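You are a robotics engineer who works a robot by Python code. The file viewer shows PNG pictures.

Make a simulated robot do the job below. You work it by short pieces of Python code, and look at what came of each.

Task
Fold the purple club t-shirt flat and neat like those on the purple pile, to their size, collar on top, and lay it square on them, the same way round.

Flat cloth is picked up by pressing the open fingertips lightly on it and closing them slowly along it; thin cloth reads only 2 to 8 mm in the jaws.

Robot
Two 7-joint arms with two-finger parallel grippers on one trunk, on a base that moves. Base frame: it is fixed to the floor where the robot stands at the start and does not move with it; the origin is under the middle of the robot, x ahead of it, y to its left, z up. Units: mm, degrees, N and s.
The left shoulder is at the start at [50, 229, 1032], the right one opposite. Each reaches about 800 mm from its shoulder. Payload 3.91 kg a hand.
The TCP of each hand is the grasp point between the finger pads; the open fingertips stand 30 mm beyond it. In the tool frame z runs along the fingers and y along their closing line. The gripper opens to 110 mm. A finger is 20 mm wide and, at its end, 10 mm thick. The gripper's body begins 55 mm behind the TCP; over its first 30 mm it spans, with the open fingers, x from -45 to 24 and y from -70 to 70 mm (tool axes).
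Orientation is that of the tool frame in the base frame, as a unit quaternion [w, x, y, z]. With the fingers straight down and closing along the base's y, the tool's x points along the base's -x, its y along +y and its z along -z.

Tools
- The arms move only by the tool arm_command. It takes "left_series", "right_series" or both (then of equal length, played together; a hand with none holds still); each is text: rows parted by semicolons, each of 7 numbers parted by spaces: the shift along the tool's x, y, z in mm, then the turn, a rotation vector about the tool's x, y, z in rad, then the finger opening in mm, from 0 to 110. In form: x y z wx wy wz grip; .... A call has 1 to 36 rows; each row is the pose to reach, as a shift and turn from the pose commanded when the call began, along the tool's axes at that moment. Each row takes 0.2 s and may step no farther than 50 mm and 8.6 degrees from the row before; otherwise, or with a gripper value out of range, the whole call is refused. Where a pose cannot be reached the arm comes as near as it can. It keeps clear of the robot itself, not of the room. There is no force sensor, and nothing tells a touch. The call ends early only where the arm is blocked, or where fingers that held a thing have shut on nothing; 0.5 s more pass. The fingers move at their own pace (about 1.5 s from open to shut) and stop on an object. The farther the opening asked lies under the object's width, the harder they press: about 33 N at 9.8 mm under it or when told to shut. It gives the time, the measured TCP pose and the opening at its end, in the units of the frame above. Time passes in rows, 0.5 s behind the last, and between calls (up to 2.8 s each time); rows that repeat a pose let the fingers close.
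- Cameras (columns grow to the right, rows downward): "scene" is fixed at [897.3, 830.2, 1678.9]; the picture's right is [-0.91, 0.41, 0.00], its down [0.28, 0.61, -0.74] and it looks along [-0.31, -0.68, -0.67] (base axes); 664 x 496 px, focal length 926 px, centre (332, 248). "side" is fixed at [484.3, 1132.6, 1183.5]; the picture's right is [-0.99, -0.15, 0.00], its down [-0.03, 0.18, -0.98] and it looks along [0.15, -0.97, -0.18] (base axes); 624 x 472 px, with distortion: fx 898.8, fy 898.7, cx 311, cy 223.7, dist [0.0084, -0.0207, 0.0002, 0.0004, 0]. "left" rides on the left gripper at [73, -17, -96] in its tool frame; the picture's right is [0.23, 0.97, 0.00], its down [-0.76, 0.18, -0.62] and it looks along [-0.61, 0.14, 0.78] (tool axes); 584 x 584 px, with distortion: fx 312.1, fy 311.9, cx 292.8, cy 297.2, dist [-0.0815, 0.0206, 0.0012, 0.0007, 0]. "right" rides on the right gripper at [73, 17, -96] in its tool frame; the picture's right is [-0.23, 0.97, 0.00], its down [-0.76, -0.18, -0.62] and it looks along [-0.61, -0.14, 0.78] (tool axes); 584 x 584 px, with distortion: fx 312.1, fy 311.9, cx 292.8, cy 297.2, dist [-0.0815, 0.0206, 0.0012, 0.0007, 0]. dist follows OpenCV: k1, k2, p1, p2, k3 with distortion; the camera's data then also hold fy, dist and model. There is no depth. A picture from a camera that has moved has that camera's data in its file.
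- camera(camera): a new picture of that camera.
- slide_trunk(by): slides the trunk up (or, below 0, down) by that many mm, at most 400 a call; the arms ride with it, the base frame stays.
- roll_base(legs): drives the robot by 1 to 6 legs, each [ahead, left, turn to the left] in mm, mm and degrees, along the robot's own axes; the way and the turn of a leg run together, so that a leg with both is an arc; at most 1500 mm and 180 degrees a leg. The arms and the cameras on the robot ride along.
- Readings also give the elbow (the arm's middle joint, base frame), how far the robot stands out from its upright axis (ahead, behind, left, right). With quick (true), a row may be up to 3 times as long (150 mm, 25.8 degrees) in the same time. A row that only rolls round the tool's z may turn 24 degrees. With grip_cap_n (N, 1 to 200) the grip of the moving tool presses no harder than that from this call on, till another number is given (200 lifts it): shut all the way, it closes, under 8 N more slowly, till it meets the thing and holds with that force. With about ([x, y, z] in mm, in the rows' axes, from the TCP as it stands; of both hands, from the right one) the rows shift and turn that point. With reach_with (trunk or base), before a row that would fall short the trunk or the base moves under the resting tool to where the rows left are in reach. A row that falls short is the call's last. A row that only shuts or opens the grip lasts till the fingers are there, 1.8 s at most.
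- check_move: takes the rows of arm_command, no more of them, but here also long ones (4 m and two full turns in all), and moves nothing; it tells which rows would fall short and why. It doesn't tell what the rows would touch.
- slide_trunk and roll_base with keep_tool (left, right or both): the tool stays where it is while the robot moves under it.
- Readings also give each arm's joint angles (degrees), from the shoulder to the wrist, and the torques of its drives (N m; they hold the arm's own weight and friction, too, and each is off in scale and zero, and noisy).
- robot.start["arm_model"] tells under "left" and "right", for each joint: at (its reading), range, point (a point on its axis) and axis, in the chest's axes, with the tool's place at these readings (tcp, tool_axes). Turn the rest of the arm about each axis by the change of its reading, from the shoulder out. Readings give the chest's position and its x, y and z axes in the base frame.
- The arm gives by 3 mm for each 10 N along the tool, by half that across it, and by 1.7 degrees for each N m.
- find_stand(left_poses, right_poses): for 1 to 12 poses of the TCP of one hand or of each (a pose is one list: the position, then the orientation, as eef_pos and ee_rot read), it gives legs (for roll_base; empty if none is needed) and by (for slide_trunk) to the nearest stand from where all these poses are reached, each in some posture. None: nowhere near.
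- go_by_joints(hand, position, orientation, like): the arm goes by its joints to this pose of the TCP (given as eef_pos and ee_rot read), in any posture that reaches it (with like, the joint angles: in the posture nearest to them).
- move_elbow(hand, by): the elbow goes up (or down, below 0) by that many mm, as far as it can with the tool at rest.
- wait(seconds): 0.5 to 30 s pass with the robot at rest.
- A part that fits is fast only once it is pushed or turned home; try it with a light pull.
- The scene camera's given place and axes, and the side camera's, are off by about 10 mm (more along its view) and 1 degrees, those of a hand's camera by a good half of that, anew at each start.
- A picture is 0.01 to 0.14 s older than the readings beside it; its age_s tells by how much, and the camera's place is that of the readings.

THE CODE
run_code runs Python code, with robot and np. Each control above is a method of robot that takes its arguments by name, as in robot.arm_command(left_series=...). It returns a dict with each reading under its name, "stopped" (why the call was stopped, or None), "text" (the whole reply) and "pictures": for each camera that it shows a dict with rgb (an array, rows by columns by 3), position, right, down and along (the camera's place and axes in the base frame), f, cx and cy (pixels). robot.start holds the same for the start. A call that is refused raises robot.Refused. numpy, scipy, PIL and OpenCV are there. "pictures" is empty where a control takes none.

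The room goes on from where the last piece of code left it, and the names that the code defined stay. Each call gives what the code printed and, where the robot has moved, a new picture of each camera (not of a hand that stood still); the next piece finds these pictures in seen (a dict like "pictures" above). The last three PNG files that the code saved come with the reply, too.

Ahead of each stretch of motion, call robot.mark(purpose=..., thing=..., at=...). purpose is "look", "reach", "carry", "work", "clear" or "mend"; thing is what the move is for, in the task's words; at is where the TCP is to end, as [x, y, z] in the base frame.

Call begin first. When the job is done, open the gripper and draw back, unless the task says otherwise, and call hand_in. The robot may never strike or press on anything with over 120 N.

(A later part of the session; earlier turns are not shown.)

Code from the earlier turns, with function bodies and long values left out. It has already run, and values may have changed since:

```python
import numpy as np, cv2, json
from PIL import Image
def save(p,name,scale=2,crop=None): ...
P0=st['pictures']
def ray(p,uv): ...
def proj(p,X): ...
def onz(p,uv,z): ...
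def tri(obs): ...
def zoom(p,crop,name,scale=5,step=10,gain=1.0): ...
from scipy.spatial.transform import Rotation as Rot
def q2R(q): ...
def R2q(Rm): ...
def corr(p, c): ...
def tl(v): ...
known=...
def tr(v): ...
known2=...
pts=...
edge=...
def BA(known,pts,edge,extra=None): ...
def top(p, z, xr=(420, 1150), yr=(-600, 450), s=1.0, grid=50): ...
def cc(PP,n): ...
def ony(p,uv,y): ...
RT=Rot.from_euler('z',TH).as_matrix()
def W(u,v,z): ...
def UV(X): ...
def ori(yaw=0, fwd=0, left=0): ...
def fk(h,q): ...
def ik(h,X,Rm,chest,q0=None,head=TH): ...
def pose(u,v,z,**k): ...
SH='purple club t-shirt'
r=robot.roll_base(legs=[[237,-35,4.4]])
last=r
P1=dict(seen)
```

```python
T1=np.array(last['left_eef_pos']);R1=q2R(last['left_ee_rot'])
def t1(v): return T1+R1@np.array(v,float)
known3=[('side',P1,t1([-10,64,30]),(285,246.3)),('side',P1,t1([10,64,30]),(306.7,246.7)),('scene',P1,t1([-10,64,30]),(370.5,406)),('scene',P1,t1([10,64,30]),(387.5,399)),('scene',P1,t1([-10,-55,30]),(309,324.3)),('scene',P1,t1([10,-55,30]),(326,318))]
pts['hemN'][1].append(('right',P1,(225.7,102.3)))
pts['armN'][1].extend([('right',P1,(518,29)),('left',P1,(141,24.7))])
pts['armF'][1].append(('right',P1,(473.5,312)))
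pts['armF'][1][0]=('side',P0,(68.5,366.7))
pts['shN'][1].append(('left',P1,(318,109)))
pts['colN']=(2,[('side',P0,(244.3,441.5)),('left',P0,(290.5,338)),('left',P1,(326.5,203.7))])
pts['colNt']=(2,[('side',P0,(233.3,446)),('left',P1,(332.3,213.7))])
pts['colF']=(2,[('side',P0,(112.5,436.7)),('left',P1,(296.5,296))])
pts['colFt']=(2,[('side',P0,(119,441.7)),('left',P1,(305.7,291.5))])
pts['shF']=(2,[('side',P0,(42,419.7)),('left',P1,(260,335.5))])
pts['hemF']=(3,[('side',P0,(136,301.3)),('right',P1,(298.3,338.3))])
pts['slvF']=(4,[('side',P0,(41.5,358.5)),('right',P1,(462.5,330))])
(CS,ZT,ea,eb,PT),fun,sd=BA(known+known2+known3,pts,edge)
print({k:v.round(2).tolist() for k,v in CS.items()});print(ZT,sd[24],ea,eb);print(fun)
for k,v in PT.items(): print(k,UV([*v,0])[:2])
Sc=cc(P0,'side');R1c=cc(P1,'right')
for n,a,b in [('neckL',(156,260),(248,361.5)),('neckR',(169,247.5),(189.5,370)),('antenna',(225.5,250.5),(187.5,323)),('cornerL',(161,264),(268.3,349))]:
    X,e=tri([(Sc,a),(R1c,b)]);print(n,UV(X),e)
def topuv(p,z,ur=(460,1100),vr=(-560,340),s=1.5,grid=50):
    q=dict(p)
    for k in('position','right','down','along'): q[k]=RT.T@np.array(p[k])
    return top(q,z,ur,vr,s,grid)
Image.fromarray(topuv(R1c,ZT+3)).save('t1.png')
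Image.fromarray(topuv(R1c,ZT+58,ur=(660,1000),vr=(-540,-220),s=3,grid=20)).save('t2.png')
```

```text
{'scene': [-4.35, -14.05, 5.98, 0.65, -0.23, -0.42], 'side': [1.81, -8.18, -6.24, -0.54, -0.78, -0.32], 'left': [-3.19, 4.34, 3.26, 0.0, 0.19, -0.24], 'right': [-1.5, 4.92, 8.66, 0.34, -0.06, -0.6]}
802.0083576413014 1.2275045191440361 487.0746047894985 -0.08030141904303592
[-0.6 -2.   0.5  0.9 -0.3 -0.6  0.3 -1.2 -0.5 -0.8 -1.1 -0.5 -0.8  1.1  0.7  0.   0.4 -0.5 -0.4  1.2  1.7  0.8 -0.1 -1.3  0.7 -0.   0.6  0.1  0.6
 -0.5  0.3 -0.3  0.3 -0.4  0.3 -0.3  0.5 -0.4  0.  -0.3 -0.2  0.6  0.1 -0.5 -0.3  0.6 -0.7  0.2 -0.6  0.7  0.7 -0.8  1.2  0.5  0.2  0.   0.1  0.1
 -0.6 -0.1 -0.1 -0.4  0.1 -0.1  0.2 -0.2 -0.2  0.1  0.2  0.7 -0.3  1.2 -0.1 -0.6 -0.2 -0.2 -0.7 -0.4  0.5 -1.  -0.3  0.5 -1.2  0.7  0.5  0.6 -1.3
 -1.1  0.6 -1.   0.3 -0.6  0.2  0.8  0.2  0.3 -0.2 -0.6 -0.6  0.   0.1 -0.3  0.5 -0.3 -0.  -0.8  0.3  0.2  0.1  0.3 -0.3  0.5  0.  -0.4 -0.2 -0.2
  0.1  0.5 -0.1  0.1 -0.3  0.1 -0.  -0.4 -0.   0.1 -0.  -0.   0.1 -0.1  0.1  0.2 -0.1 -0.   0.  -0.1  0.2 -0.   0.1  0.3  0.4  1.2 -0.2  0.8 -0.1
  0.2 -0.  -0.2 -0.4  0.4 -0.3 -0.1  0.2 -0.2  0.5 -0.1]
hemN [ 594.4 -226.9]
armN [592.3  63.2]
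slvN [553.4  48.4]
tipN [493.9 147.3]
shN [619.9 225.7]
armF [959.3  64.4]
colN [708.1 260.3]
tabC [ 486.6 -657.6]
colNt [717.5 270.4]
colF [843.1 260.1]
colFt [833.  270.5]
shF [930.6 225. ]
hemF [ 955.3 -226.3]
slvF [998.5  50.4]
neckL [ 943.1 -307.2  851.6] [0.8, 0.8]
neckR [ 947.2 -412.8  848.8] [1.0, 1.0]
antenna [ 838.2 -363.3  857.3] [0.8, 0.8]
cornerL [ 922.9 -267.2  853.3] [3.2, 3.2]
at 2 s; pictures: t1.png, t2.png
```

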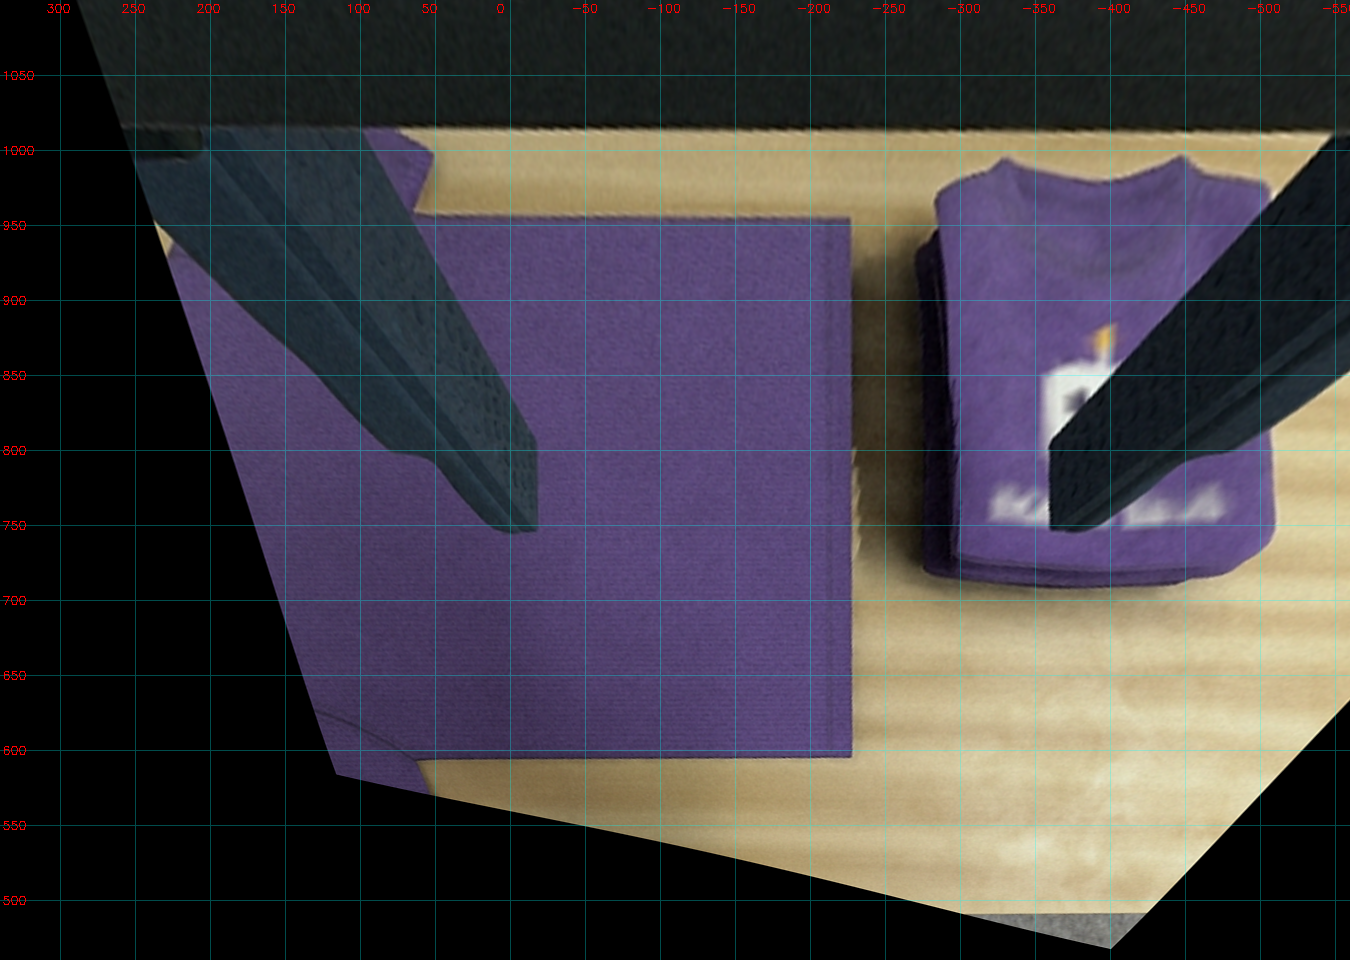

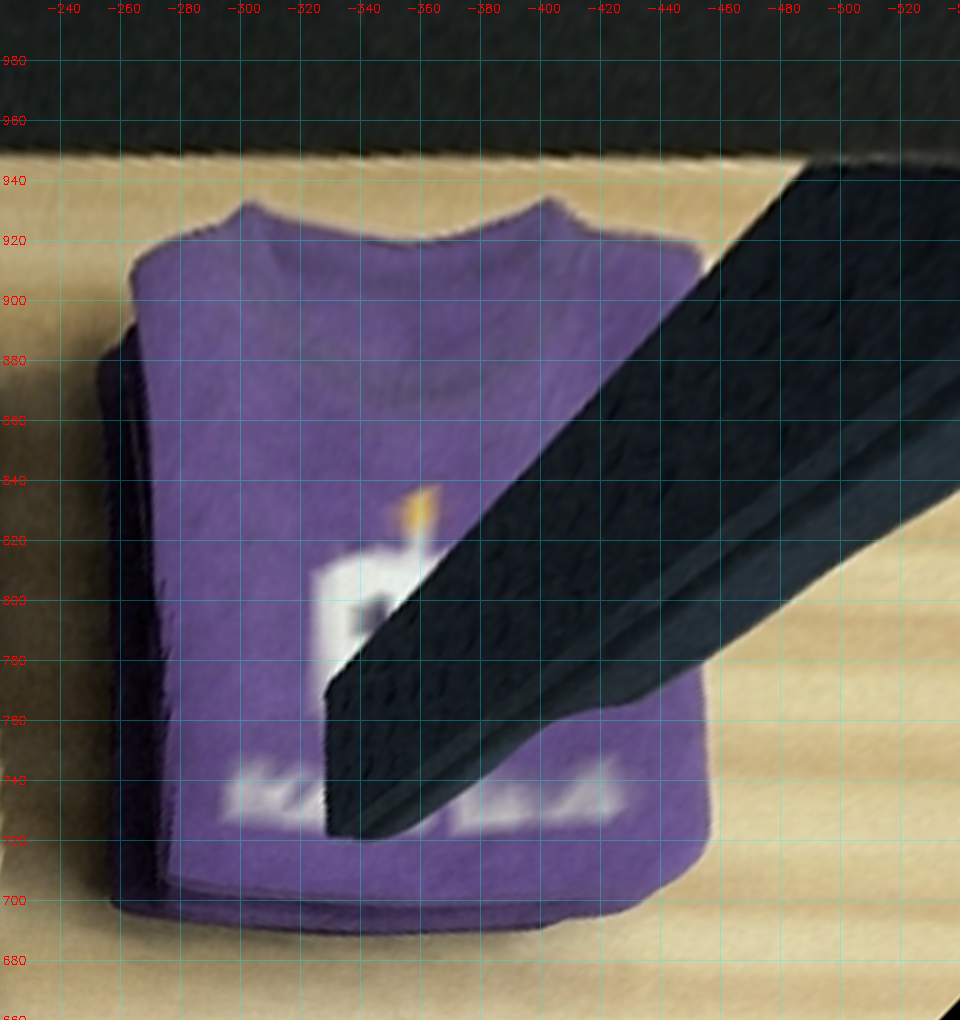

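```python
from scipy.spatial.transform import Slerp
CMD={}
def sync(r,hands=('left','right')):
    for h in hands: CMD[h]=(np.array(r[h+'_eef_pos'],float),q2R(r[h+'_ee_rot']),float(r[h+'_width']))
sync(last)
def rows(h,path):
    X0,Rm0,_=CMD[h];out=[];pX,pR=X0,Rm0;mx=0;ma=0
    for X,Rm,g in path:
        d=Rm0.T@(X-X0);w=Rot.from_matrix(Rm0.T@Rm).as_rotvec()
        mx=max(mx,np.linalg.norm(X-pX));ma=max(ma,np.degrees(Rot.from_matrix(pR.T@Rm).magnitude()));pX,pR=X,Rm
        out.append(' '.join(['%.2f'%v for v in d]+['%.4f'%v for v in w]+['%.1f'%g]))
    print(h,len(path),'rows, max step %.1f mm %.1f deg'%(mx,ma))
    return '; '.join(out)
def ease(t,a=0.25):
    # trapezoid speed profile
    v=1/(1-a)
    return v*t*t/(2*a) if t<a else (1-v*(1-t)**2/(2*a) if t>1-a else v*(t-a/2))
def seg(A,B,n,via=(),a=0.25,gpow=1):
    ctl=[A[0]]+[np.array(v,float) for v in via]+[B[0]]
    sl=Slerp([0,1],Rot.from_matrix([A[1],B[1]]));out=[]
    for i in range(1,n+1):
        s=ease(i/n,a) if a else i/n
        c=ctl
        while len(c)>1: c=[(1-s)*c[j]+s*c[j+1] for j in range(len(c)-1)]
        out.append((c[0],sl(min(max(s,0),1)).as_matrix(),A[2]+(B[2]-A[2])*min(1,s*gpow)))
    return out
def tip(u,v,z,g,**k):
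    # pose whose fingertips' midpoint is at (u,v,z) in table axes
    Rm=ori(**k); return (W(u,v,z)-30*Rm[:,2],Rm,float(g))
def args(left,right):
    a={}
    if left: a['left_series']=rows('left',left)
    if right: a['right_series']=rows('right',right)
    return a
def check(left=None,right=None):
    r=robot.check_move(**args(left,right));print(r['text']);return r
def report(r):
    print('stopped:',r['stopped'],'t',r['time'])
    for h in('left','right'):
        X=np.array(r[h+'_eef_pos']);Rm=q2R(r[h+'_ee_rot'])
        print(h,'tip uvz',UV(X+30*Rm[:,2]),'err',UV(X-CMD[h][0]),'ang %.1f'%np.degrees(Rot.from_matrix(Rm.T@CMD[h][1]).magnitude()),'w',r[h+'_width'],'q',np.array(r[h+'_joint angles']),'tq',r[h+'_joint torques'],'elbow',UV(r[h+'_elbow']))
    print('chest',UV(r['chest position']))
def go(left=None,right=None,**k):
    global last
    r=robot.arm_command(**args(left,right),**k);last=r
    if left: CMD['left']=left[-1]
    if right: CMD['right']=right[-1]
    report(r)
    if r['stopped']: print(r['text'])
    return r
def mark(purpose,P,thing=SH): robot.mark(purpose=purpose,thing=thing,at=[round(float(v),1) for v in P[0]])
preL=tip(528,133,ZT+40,38,yaw=90);preR=tip(613,-206,ZT+40,34,yaw=-90)
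pl=seg(CMD['left'],preL,14,via=[W(528,133,980)],a=.2,gpow=1.3);pr=seg(CMD['right'],preR,14,via=[W(613,-206,990)],a=.2,gpow=1.3)
check(pl,pr)
```

```text
left 14 rows, max step 24.9 mm 8.0 deg
right 14 rows, max step 20.4 mm 8.0 deg
every row is in reach
at 2 s; pictures: scene, side
```

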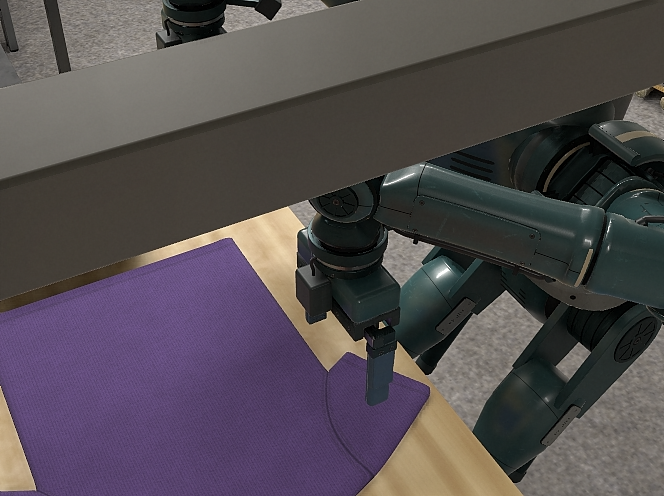

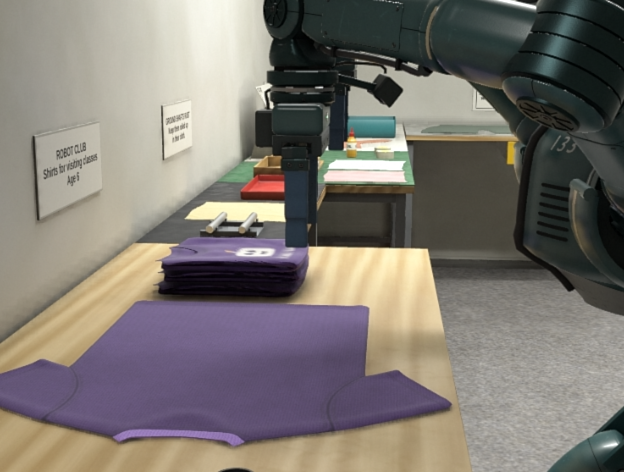

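```python
mark('reach',preL)
go(pl,pr)
```

```text
left 14 rows, max step 24.9 mm 8.0 deg
right 14 rows, max step 20.4 mm 8.0 deg
stopped: None t 5.3
left tip uvz [528.4 132.9 842.5] err [ 0.5 -0.2  0.5] ang 0.3 w 38.2 q [ 130.9   48.6 -125.9  139.8  -74.7   68.9  -10.2] tq [8.04, -1.34, 4.07, -1.44, -0.29, -0.19, -0.01] elbow [ 461.4  407.2 1166.1]
right tip uvz [ 613.2 -206.3  842.1] err [ 0.2 -0.3  0.1] ang 0.1 w 34.2 q [ 125.9   40.6 -125.5  121.6  -71.4   68.2  -21. ] tq [15.24, -2.7, 4.85, -2.04, -0.23, -0.19, -0.08] elbow [ 494.2 -462.5 1167. ]
chest [ 238.6  -43.9 1032.4]
at 5 s; pictures: scene, right, left, side
```

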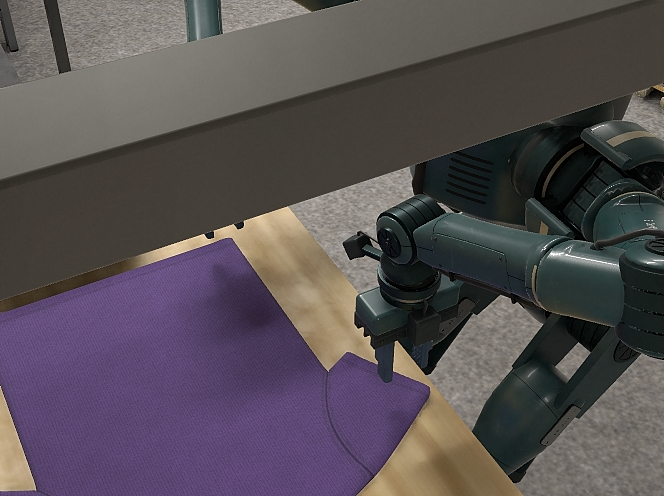

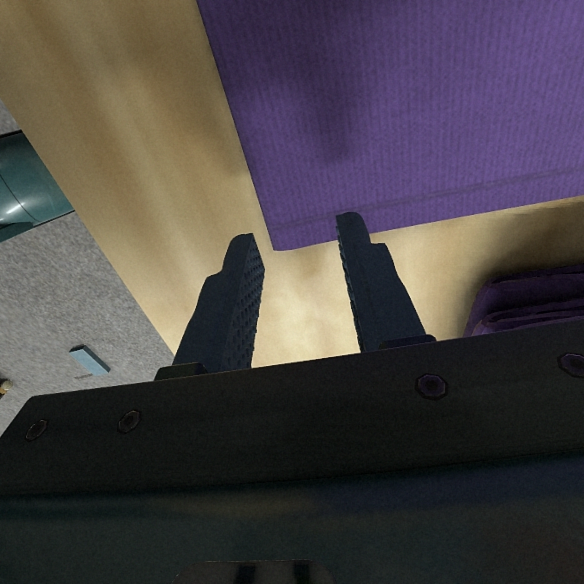

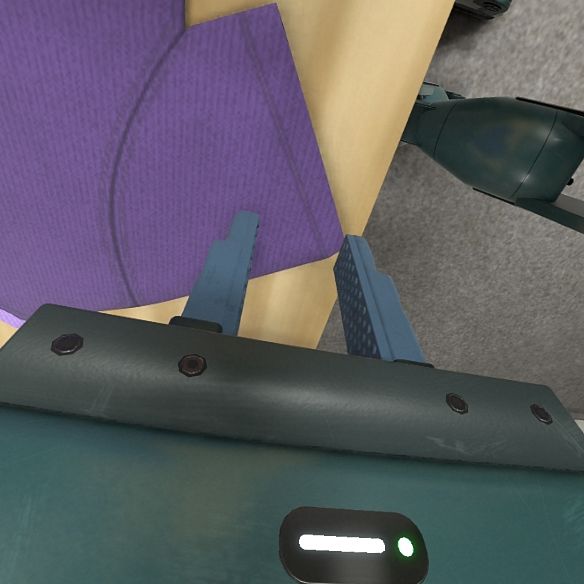

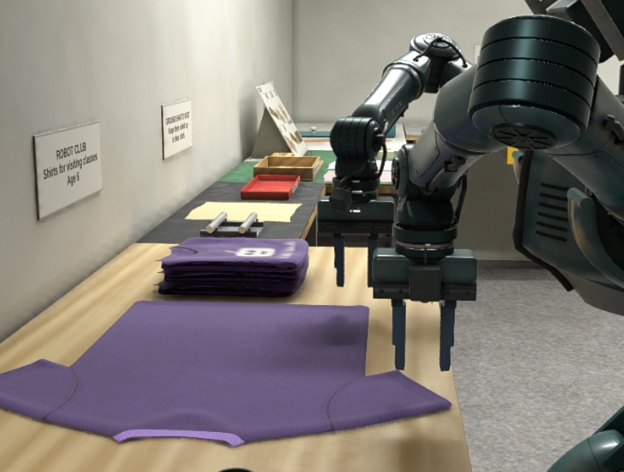

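```python
P2=dict(seen)
def drawtips(im,P,ur,vr,s,col=(255,255,0)):
    X,Rm,g=P
    for sg in(-1,1):
        c=[UV(X+Rm@np.array([a,sg*(g/2+b),30])) for a,b in((-10,0),(10,0),(10,10),(-10,10))]
        cv2.polylines(im,[np.array([[(vr[1]-p[1])*s,(ur[1]-p[0])*s] for p in c]).round().astype(np.int32)],True,col,1)
    return im
ur=(470,700);vr=(20,270)
a=drawtips(topuv(cc(P2,'left'),ZT+4,ur,vr,3,20),CMD['left'],ur,vr,3)
ur=(500,730);vr=(-300,-100)
b=drawtips(topuv(cc(P2,'right'),ZT+4,ur,vr,3,20),CMD['right'],ur,vr,3)
Image.fromarray(np.hstack([a,b])).save('t1.png')
for z in (798,802,806,810):
    print(z,UV(onz(cc(P2,'left'),(186,28.5),z)),UV(onz(cc(P2,'left'),(276,3),z)),UV(onz(cc(P2,'right'),(274,250),z)))
Sc=cc(P0,'side')
for h in('left','right'):
    X=np.array(last[h+'_eef_pos']);Rm=q2R(last[h+'_ee_rot']);g=last[h+'_width']
    print(h,proj(Sc,[X+Rm@np.array([a,b,30]) for a in(-10,10) for b in(-g/2,g/2)]).tolist())
zoom(P2['side'],(320,240,470,390),'z1.png',6,gain=1.5)
print('chest front',UV(ony(Sc,(516,240),-25)),UV(ony(Sc,(570,290),-25)))
```

```text
798 [594.4  64.9 798. ] [558.4  48.3 798. ] [ 592.7 -231.9  798. ]
802 [593.3  64.9 802. ] [558.1  48.7 802. ] [ 593.5 -229.8  802. ]
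806 [592.2  64.9 806. ] [557.9  49.1 806. ] [ 594.3 -227.6  806. ]
810 [591.1  65.  810. ] [557.6  49.6 810. ] [ 595.1 -225.5  810. ]
left [[403.68240347127346, 370.05356596708], [438.4390193064046, 371.1586497174686], [403.47941898347904, 363.86330512712175], [437.5640347616495, 364.92603835089324]]
right [[367.6512507595206, 285.62055933781426], [344.9276168013175, 285.07400368097103], [367.3150077127544, 289.0844633436405], [344.2592193471559, 288.52226109495246]]
chest front [402.9 -56.8 950.5] [332.3 -51.2 887.3]
at 5 s; pictures: t1.png, z1.png
```

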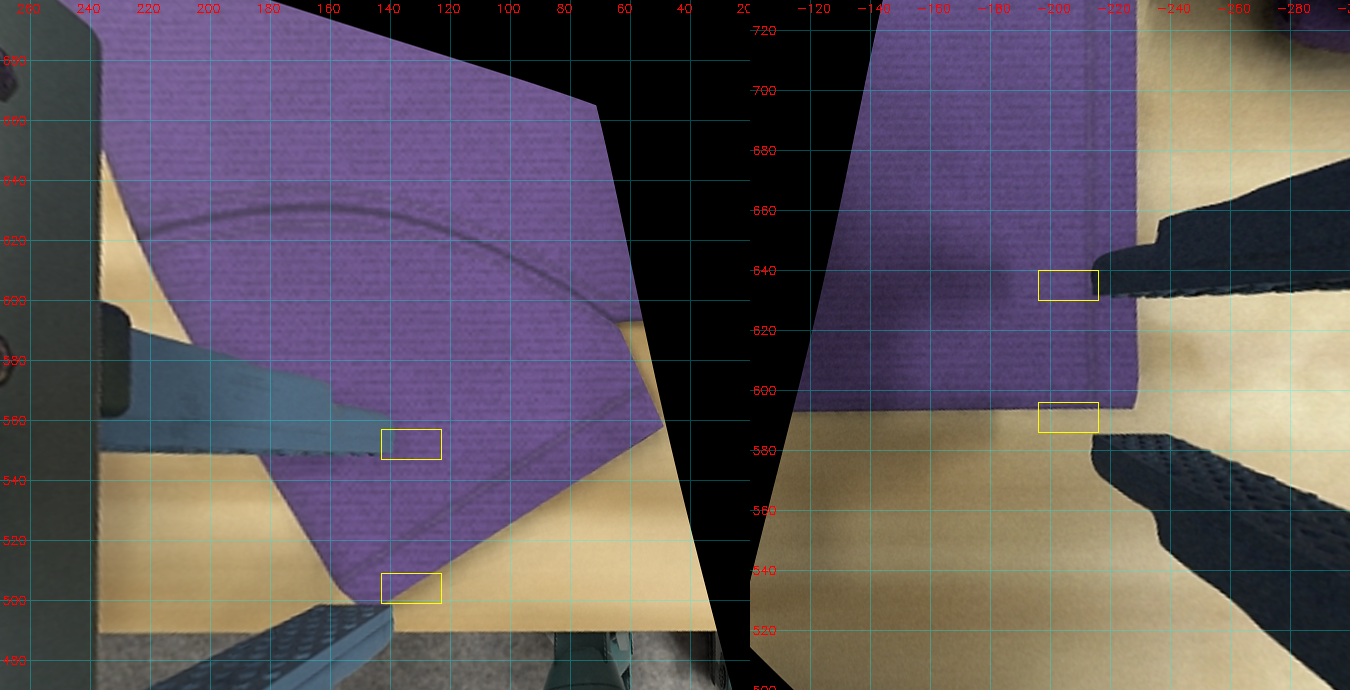

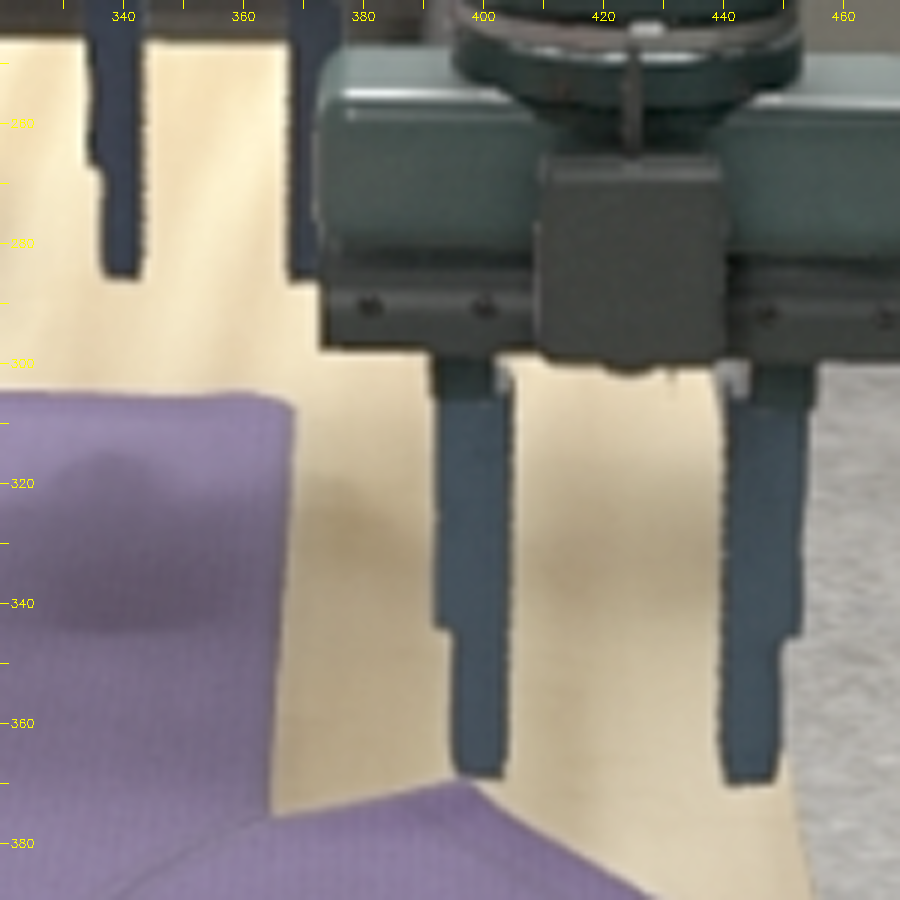

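```python
gL=tip(531,136,ZT+1,38,yaw=90);gR=tip(615,-208,ZT-1,34,yaw=-90)
mark('reach',gL)
go(seg(CMD['left'],gL,5,a=.4),seg(CMD['right'],gR,5,a=.4))
```

```text
left 5 rows, max step 13.1 mm 0.0 deg
right 5 rows, max step 13.7 mm 0.0 deg
stopped: None t 6.8
left tip uvz [531.1 135.8 805.4] err [ 0.1 -0.2  2.4] ang 0.3 w 38.0 q [ 122.7   49.1 -126.5  139.7  -83.9   67.6   -7.6] tq [6.74, -2.03, 3.21, -0.82, -0.69, -0.09, 0.09] elbow [ 476.6  408.9 1138. ]
right tip uvz [ 615.3 -208.4  801.7] err [ 0.2 -0.4  0.7] ang 0.2 w 34.2 q [ 118.7   41.  -125.3  121.5  -78.9   66.1  -18.6] tq [14.96, -1.54, 4.23, -0.86, -0.03, 0.09, 0.02] elbow [ 508.2 -464.2 1139.2]
chest [ 238.3  -43.8 1031.9]
at 7 s; pictures: scene, right, left, side
```

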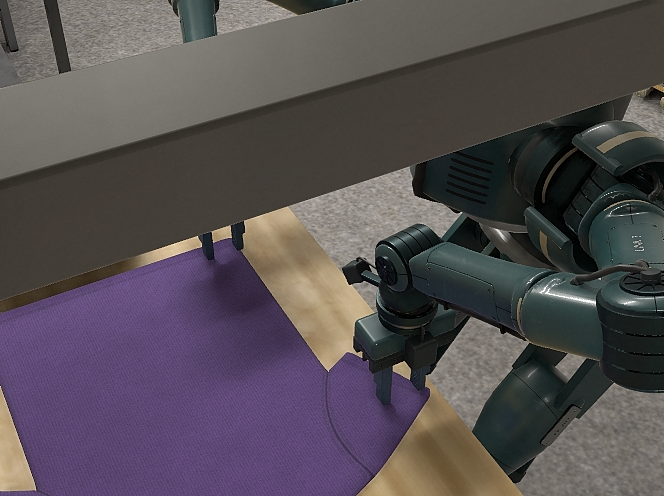

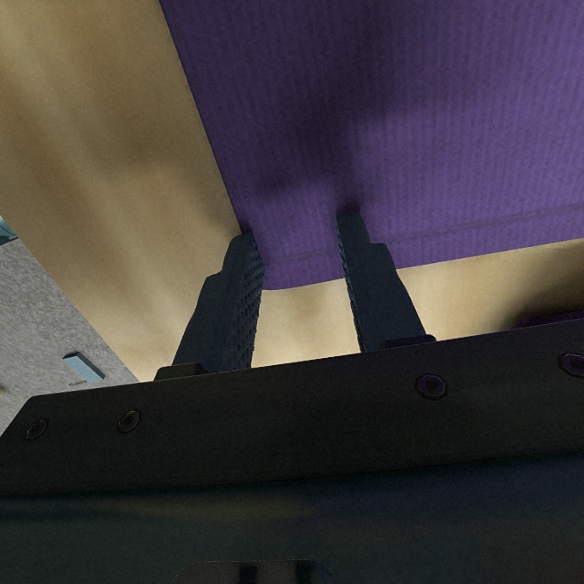

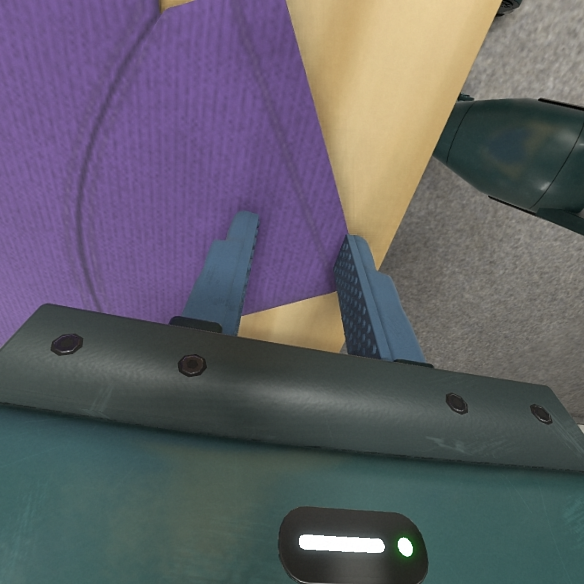

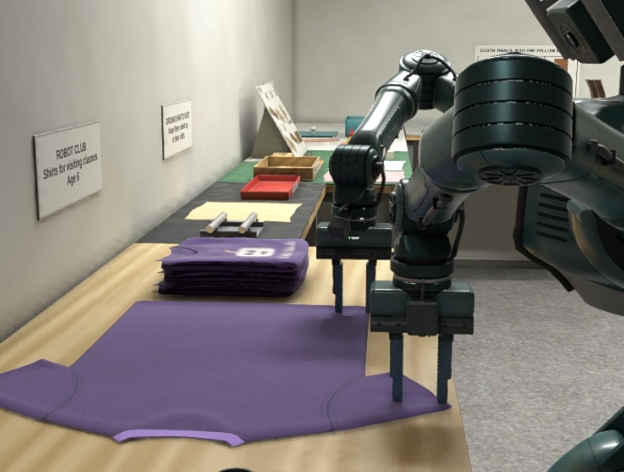

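```python
def pinch(P,n,keep=0,dz=0,gend=0,hold=2):
    # close from P; keep = +1/-1: the finger on that side of tool y stays put
    X,Rm,g=P;out=[]
    for i in range(1,n+1):
        gi=g+(gend-g)*i/n
        out.append((X+keep*Rm[:,1]*(g-max(gi,5))/2+np.array([0,0,dz*min(1,i/1.)]),Rm,gi))
    return out+[out[-1]]*hold
mark('reach',CMD['left'])
go(pinch(CMD['left'],8,keep=-1),pinch(CMD['right'],8,keep=1,dz=-1.5))
```

```text
left 10 rows, max step 2.4 mm 0.0 deg
right 10 rows, max step 2.6 mm 0.0 deg
stopped: None t 14.0
left tip uvz [547.4 135.2 805.7] err [-0.2 -0.7  2.7] ang 0.3 w 3.6 q [ 121.9   48.6 -126.   136.6  -83.4   67.7   -9.7] tq [7.5, -1.54, 3.61, -0.89, -0.43, -0.32, 0.03] elbow [ 479.4  406.6 1135.9]
right tip uvz [ 629.1 -208.2  801.2] err [-0.6 -0.2  1.7] ang 0.3 w 4.6 q [ 117.8   40.2 -124.9  118.6  -78.5   66.4  -20.4] tq [13.73, -1.96, 4.66, -1.68, -0.32, -0.31, -0.02] elbow [ 512.4 -460.5 1136.9]
chest [ 238.   -43.8 1031.8]
at 14 s; pictures: scene, right, left, side
```

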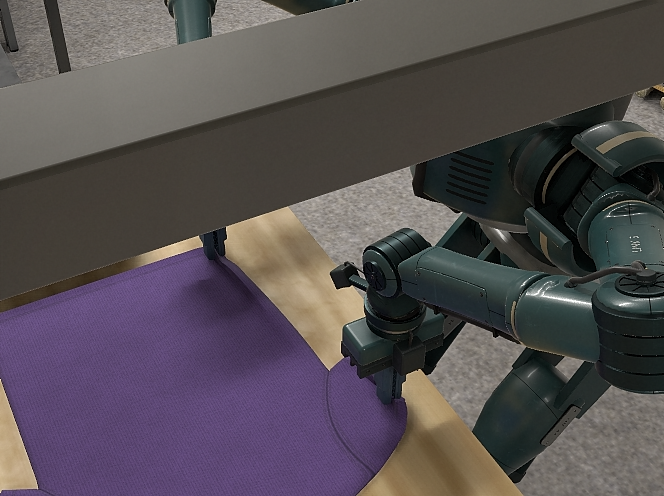

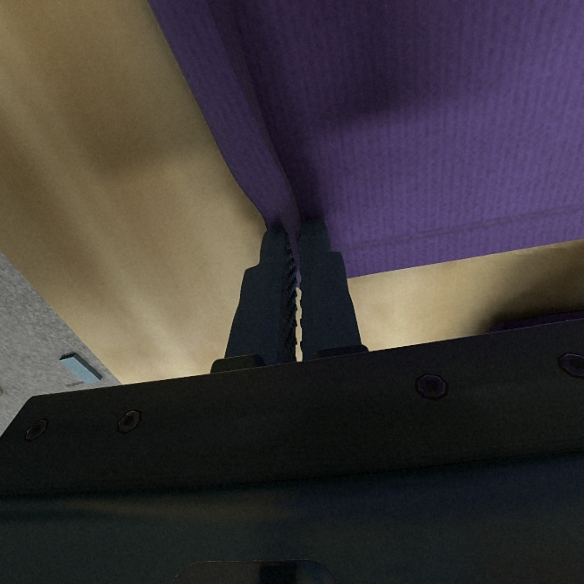

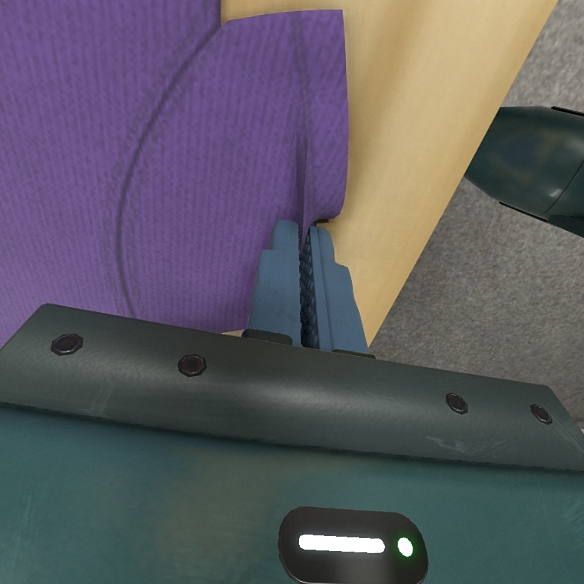

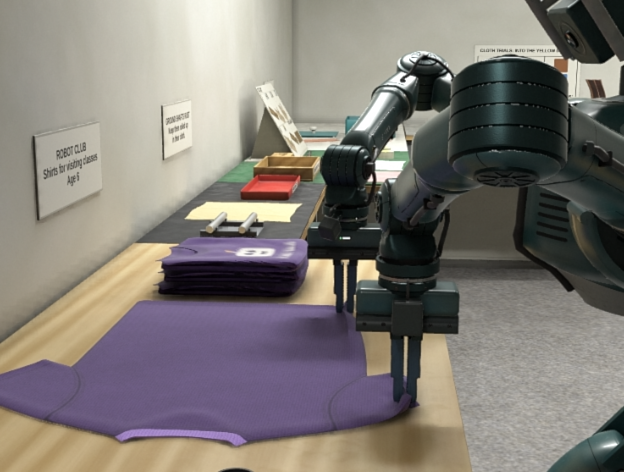

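```python
def arc(u0,u1,v0,v1,z0,z1,h,f0,f1,yaw,ss,g=0):
    out=[]
    for s in ss:
        ph=np.pi*s;w=(1-np.cos(ph))/2
        out.append(tip(u0+(u1-u0)*w,v0+(v1-v0)*w,z0+(z1-z0)*s+h*np.sin(ph),g,yaw=yaw,fwd=f0+(f1-f0)*s))
    return out
aL=lambda ss:arc(547.5,808,136,136,804,816,105,0,-16,90,ss)
aR=lambda ss:arc(629.5,726,-208,-208,800,813,38,0,-35,-90,ss)
ss=[0.85*ease(i/15,.2) for i in range(1,16)]
check(aL(ss+[.9,.95,1]),aR(ss+[.9,.95,1]))
mark('work',aL([1])[0])
go(aL(ss),aR(ss))
```

```text
left 18 rows, max step 29.5 mm 1.1 deg
right 18 rows, max step 12.0 mm 2.5 deg
every row is in reach
left 15 rows, max step 29.5 mm 1.1 deg
right 15 rows, max step 12.0 mm 2.5 deg
stopped: None t 17.4
left tip uvz [793.7 135.9 861.7] err [-0.2 -0.2 -0.1] ang 0.4 w 3.4 q [ 106.3   19.4 -116.5   55.   -58.7   94.   -59.7] tq [16.98, 0.88, 4.53, -2.19, -0.22, 0.0, 0.08] elbow [ 578.1  270.4 1107.2]
right tip uvz [ 721.1 -207.5  828.3] err [0.3 0.4 0.1] ang 0.4 w 4.2 q [ 102.2   20.1 -117.7   61.3  -51.1  100.   -55.2] tq [22.49, -0.1, 4.58, -2.03, -0.02, 0.36, 0.01] elbow [ 581.4 -362.7 1086. ]
chest [ 238.5  -43.7 1032.5]
at 18 s; pictures: scene, right, left, side
```

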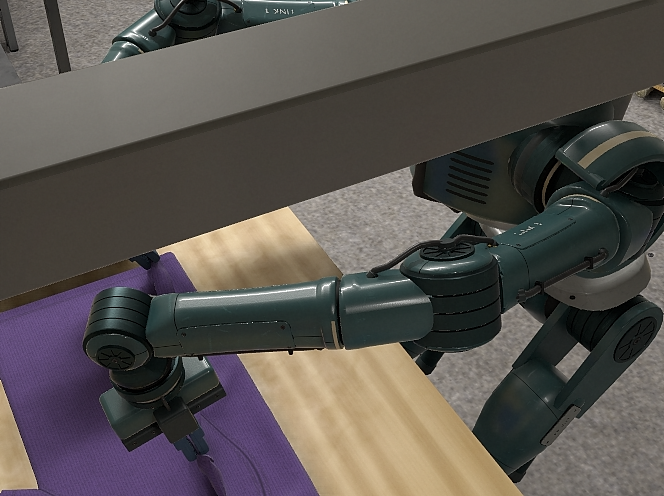

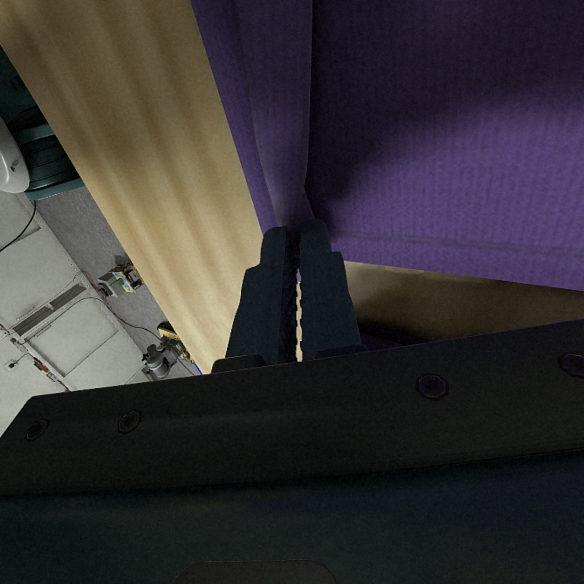

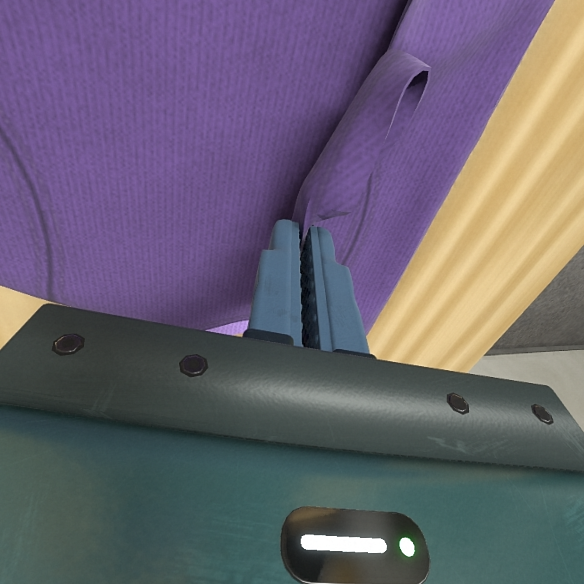

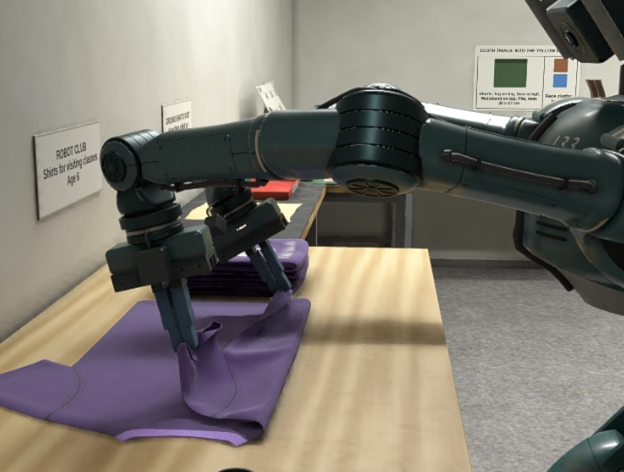

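```python
P3=dict(seen)
zoom(P3['side'],(110,270,340,460),'z1.png',6,gain=1.4)
ur=(600,1000);vr=(-280,300)
a=topuv(cc(P3,'side'),ZT+5,ur,vr,2,20)
b=topuv(cc(P3,'left'),ZT+5,ur,vr,2,20)
Image.fromarray(np.vstack([a,b])).save('t1.png')
Image.fromarray(topuv(cc(P3,'scene'),ZT+5,ur,vr,2,20)).save('t2.png')
```

```text
at 18 s; pictures: z1.png, t1.png, t2.png
```

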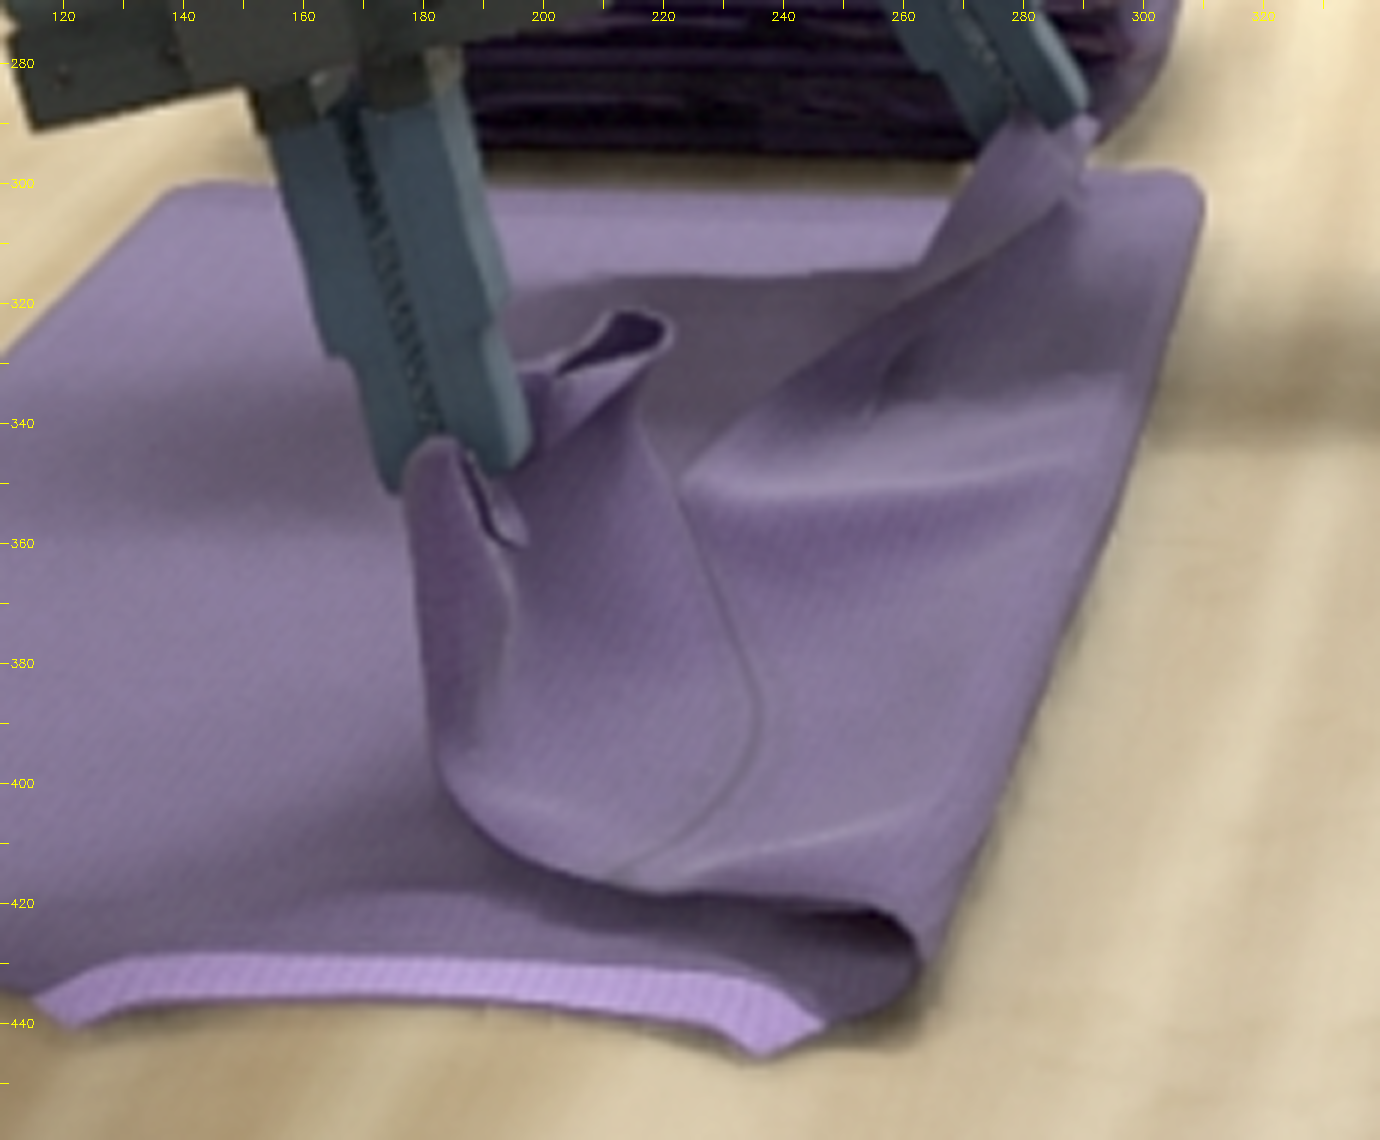

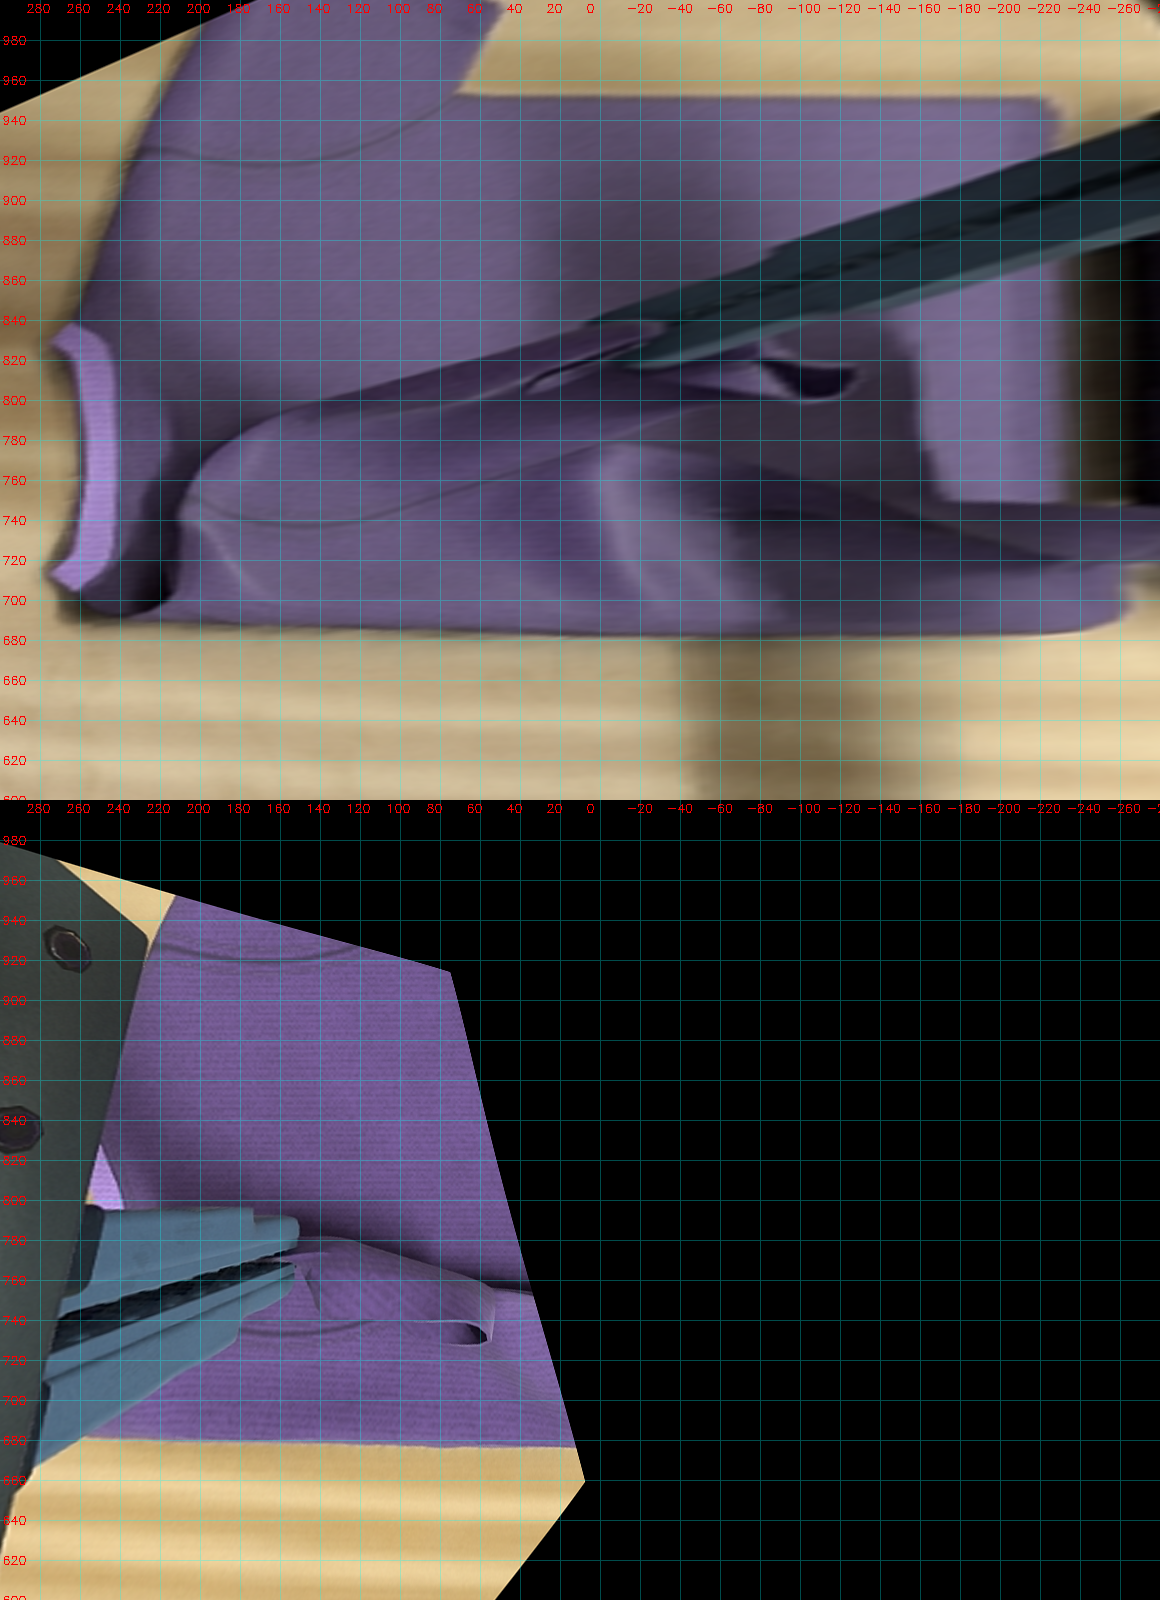

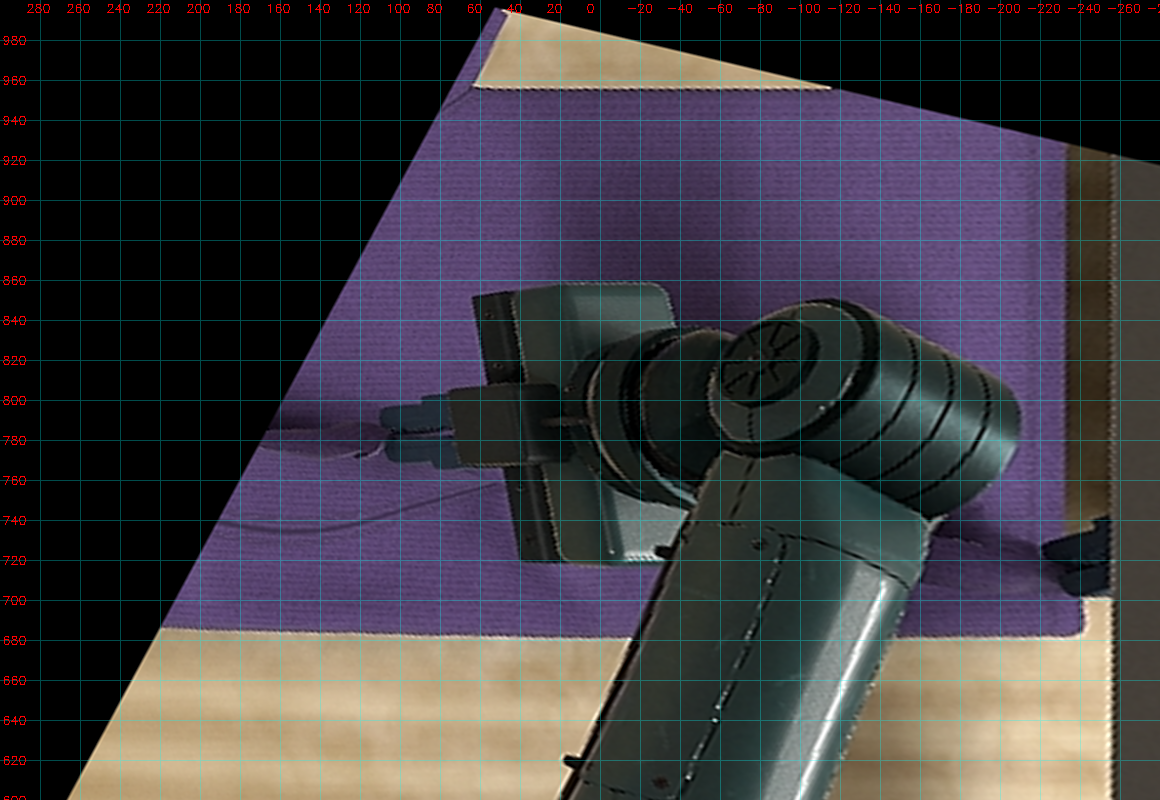

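```python
eL=tip(806,136,818,0,yaw=90,fwd=-16);eR=tip(725,-208,815,0,yaw=-90,fwd=-35)
mark('work',eL)
go(seg(CMD['left'],eL,4,via=[W(812,136,870)],a=.3),seg(CMD['right'],eR,4,a=.3))
oL=tip(812,136,823,26,yaw=90,fwd=-16);oR=tip(731,-208,823,24,yaw=-90,fwd=-35)
uL=tip(845,136,900,36,yaw=90,fwd=0);uR=tip(815,-208,900,34,yaw=-90,fwd=0)
pl=seg(eL,oL,3,a=0)+seg(oL,uL,7,via=[W(850,136,865)]);pr=seg(eR,oR,3,a=0)+seg(oR,uR,7,via=[W(785,-208,865)])
mark('clear',uL)
go(pl,pr)
```

```text
left 4 rows, max step 16.3 mm 0.8 deg
right 4 rows, max step 5.7 mm 1.8 deg
stopped: None t 18.7
left tip uvz [806.  135.3 818.7] err [ 0.1 -0.8  0.7] ang 0.2 w 3.4 q [  99.4   14.6 -116.8   44.3  -59.2   94.7  -64.9] tq [17.21, 1.27, 3.48, -2.12, -0.32, 0.01, 0.08] elbow [ 591.1  246.4 1072.9]
right tip uvz [ 725.3 -208.   815.2] err [ 0.3 -0.1  0.2] ang 0.2 w 4.2 q [  97.8   15.9 -117.8   51.2  -49.8  105.5  -59.5] tq [23.45, -0.89, 4.41, -1.98, -0.02, 0.46, 0.01] elbow [ 589.9 -341.4 1063.9]
chest [ 238.6  -43.9 1032.5]
left 10 rows, max step 18.8 mm 3.0 deg
right 10 rows, max step 22.7 mm 6.7 deg
stopped: None t 21.4
left tip uvz [845.6 135.6 899.9] err [ 0.7 -0.3 -0.1] ang 0.2 w 36.5 q [ 110.2   18.1 -116.9   52.1  -62.4   86.6  -61.3] tq [16.21, -0.12, 4.4, -3.04, -0.24, -0.09, 0.01] elbow [ 573.6  264.9 1127.9]
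right tip uvz [ 815.9 -208.4  900.3] err [ 0.9 -0.4  0.3] ang 0.3 w 34.4 q [ 113.7   21.3 -117.9   64.2  -62.2   83.9  -54.3] tq [22.09, -1.62, 5.02, -3.68, -0.13, 0.03, 0.0] elbow [ 562.8 -369.3 1143. ]
chest [ 238.4  -43.9 1032.9]
at 21 s; pictures: scene, right, left, side
```

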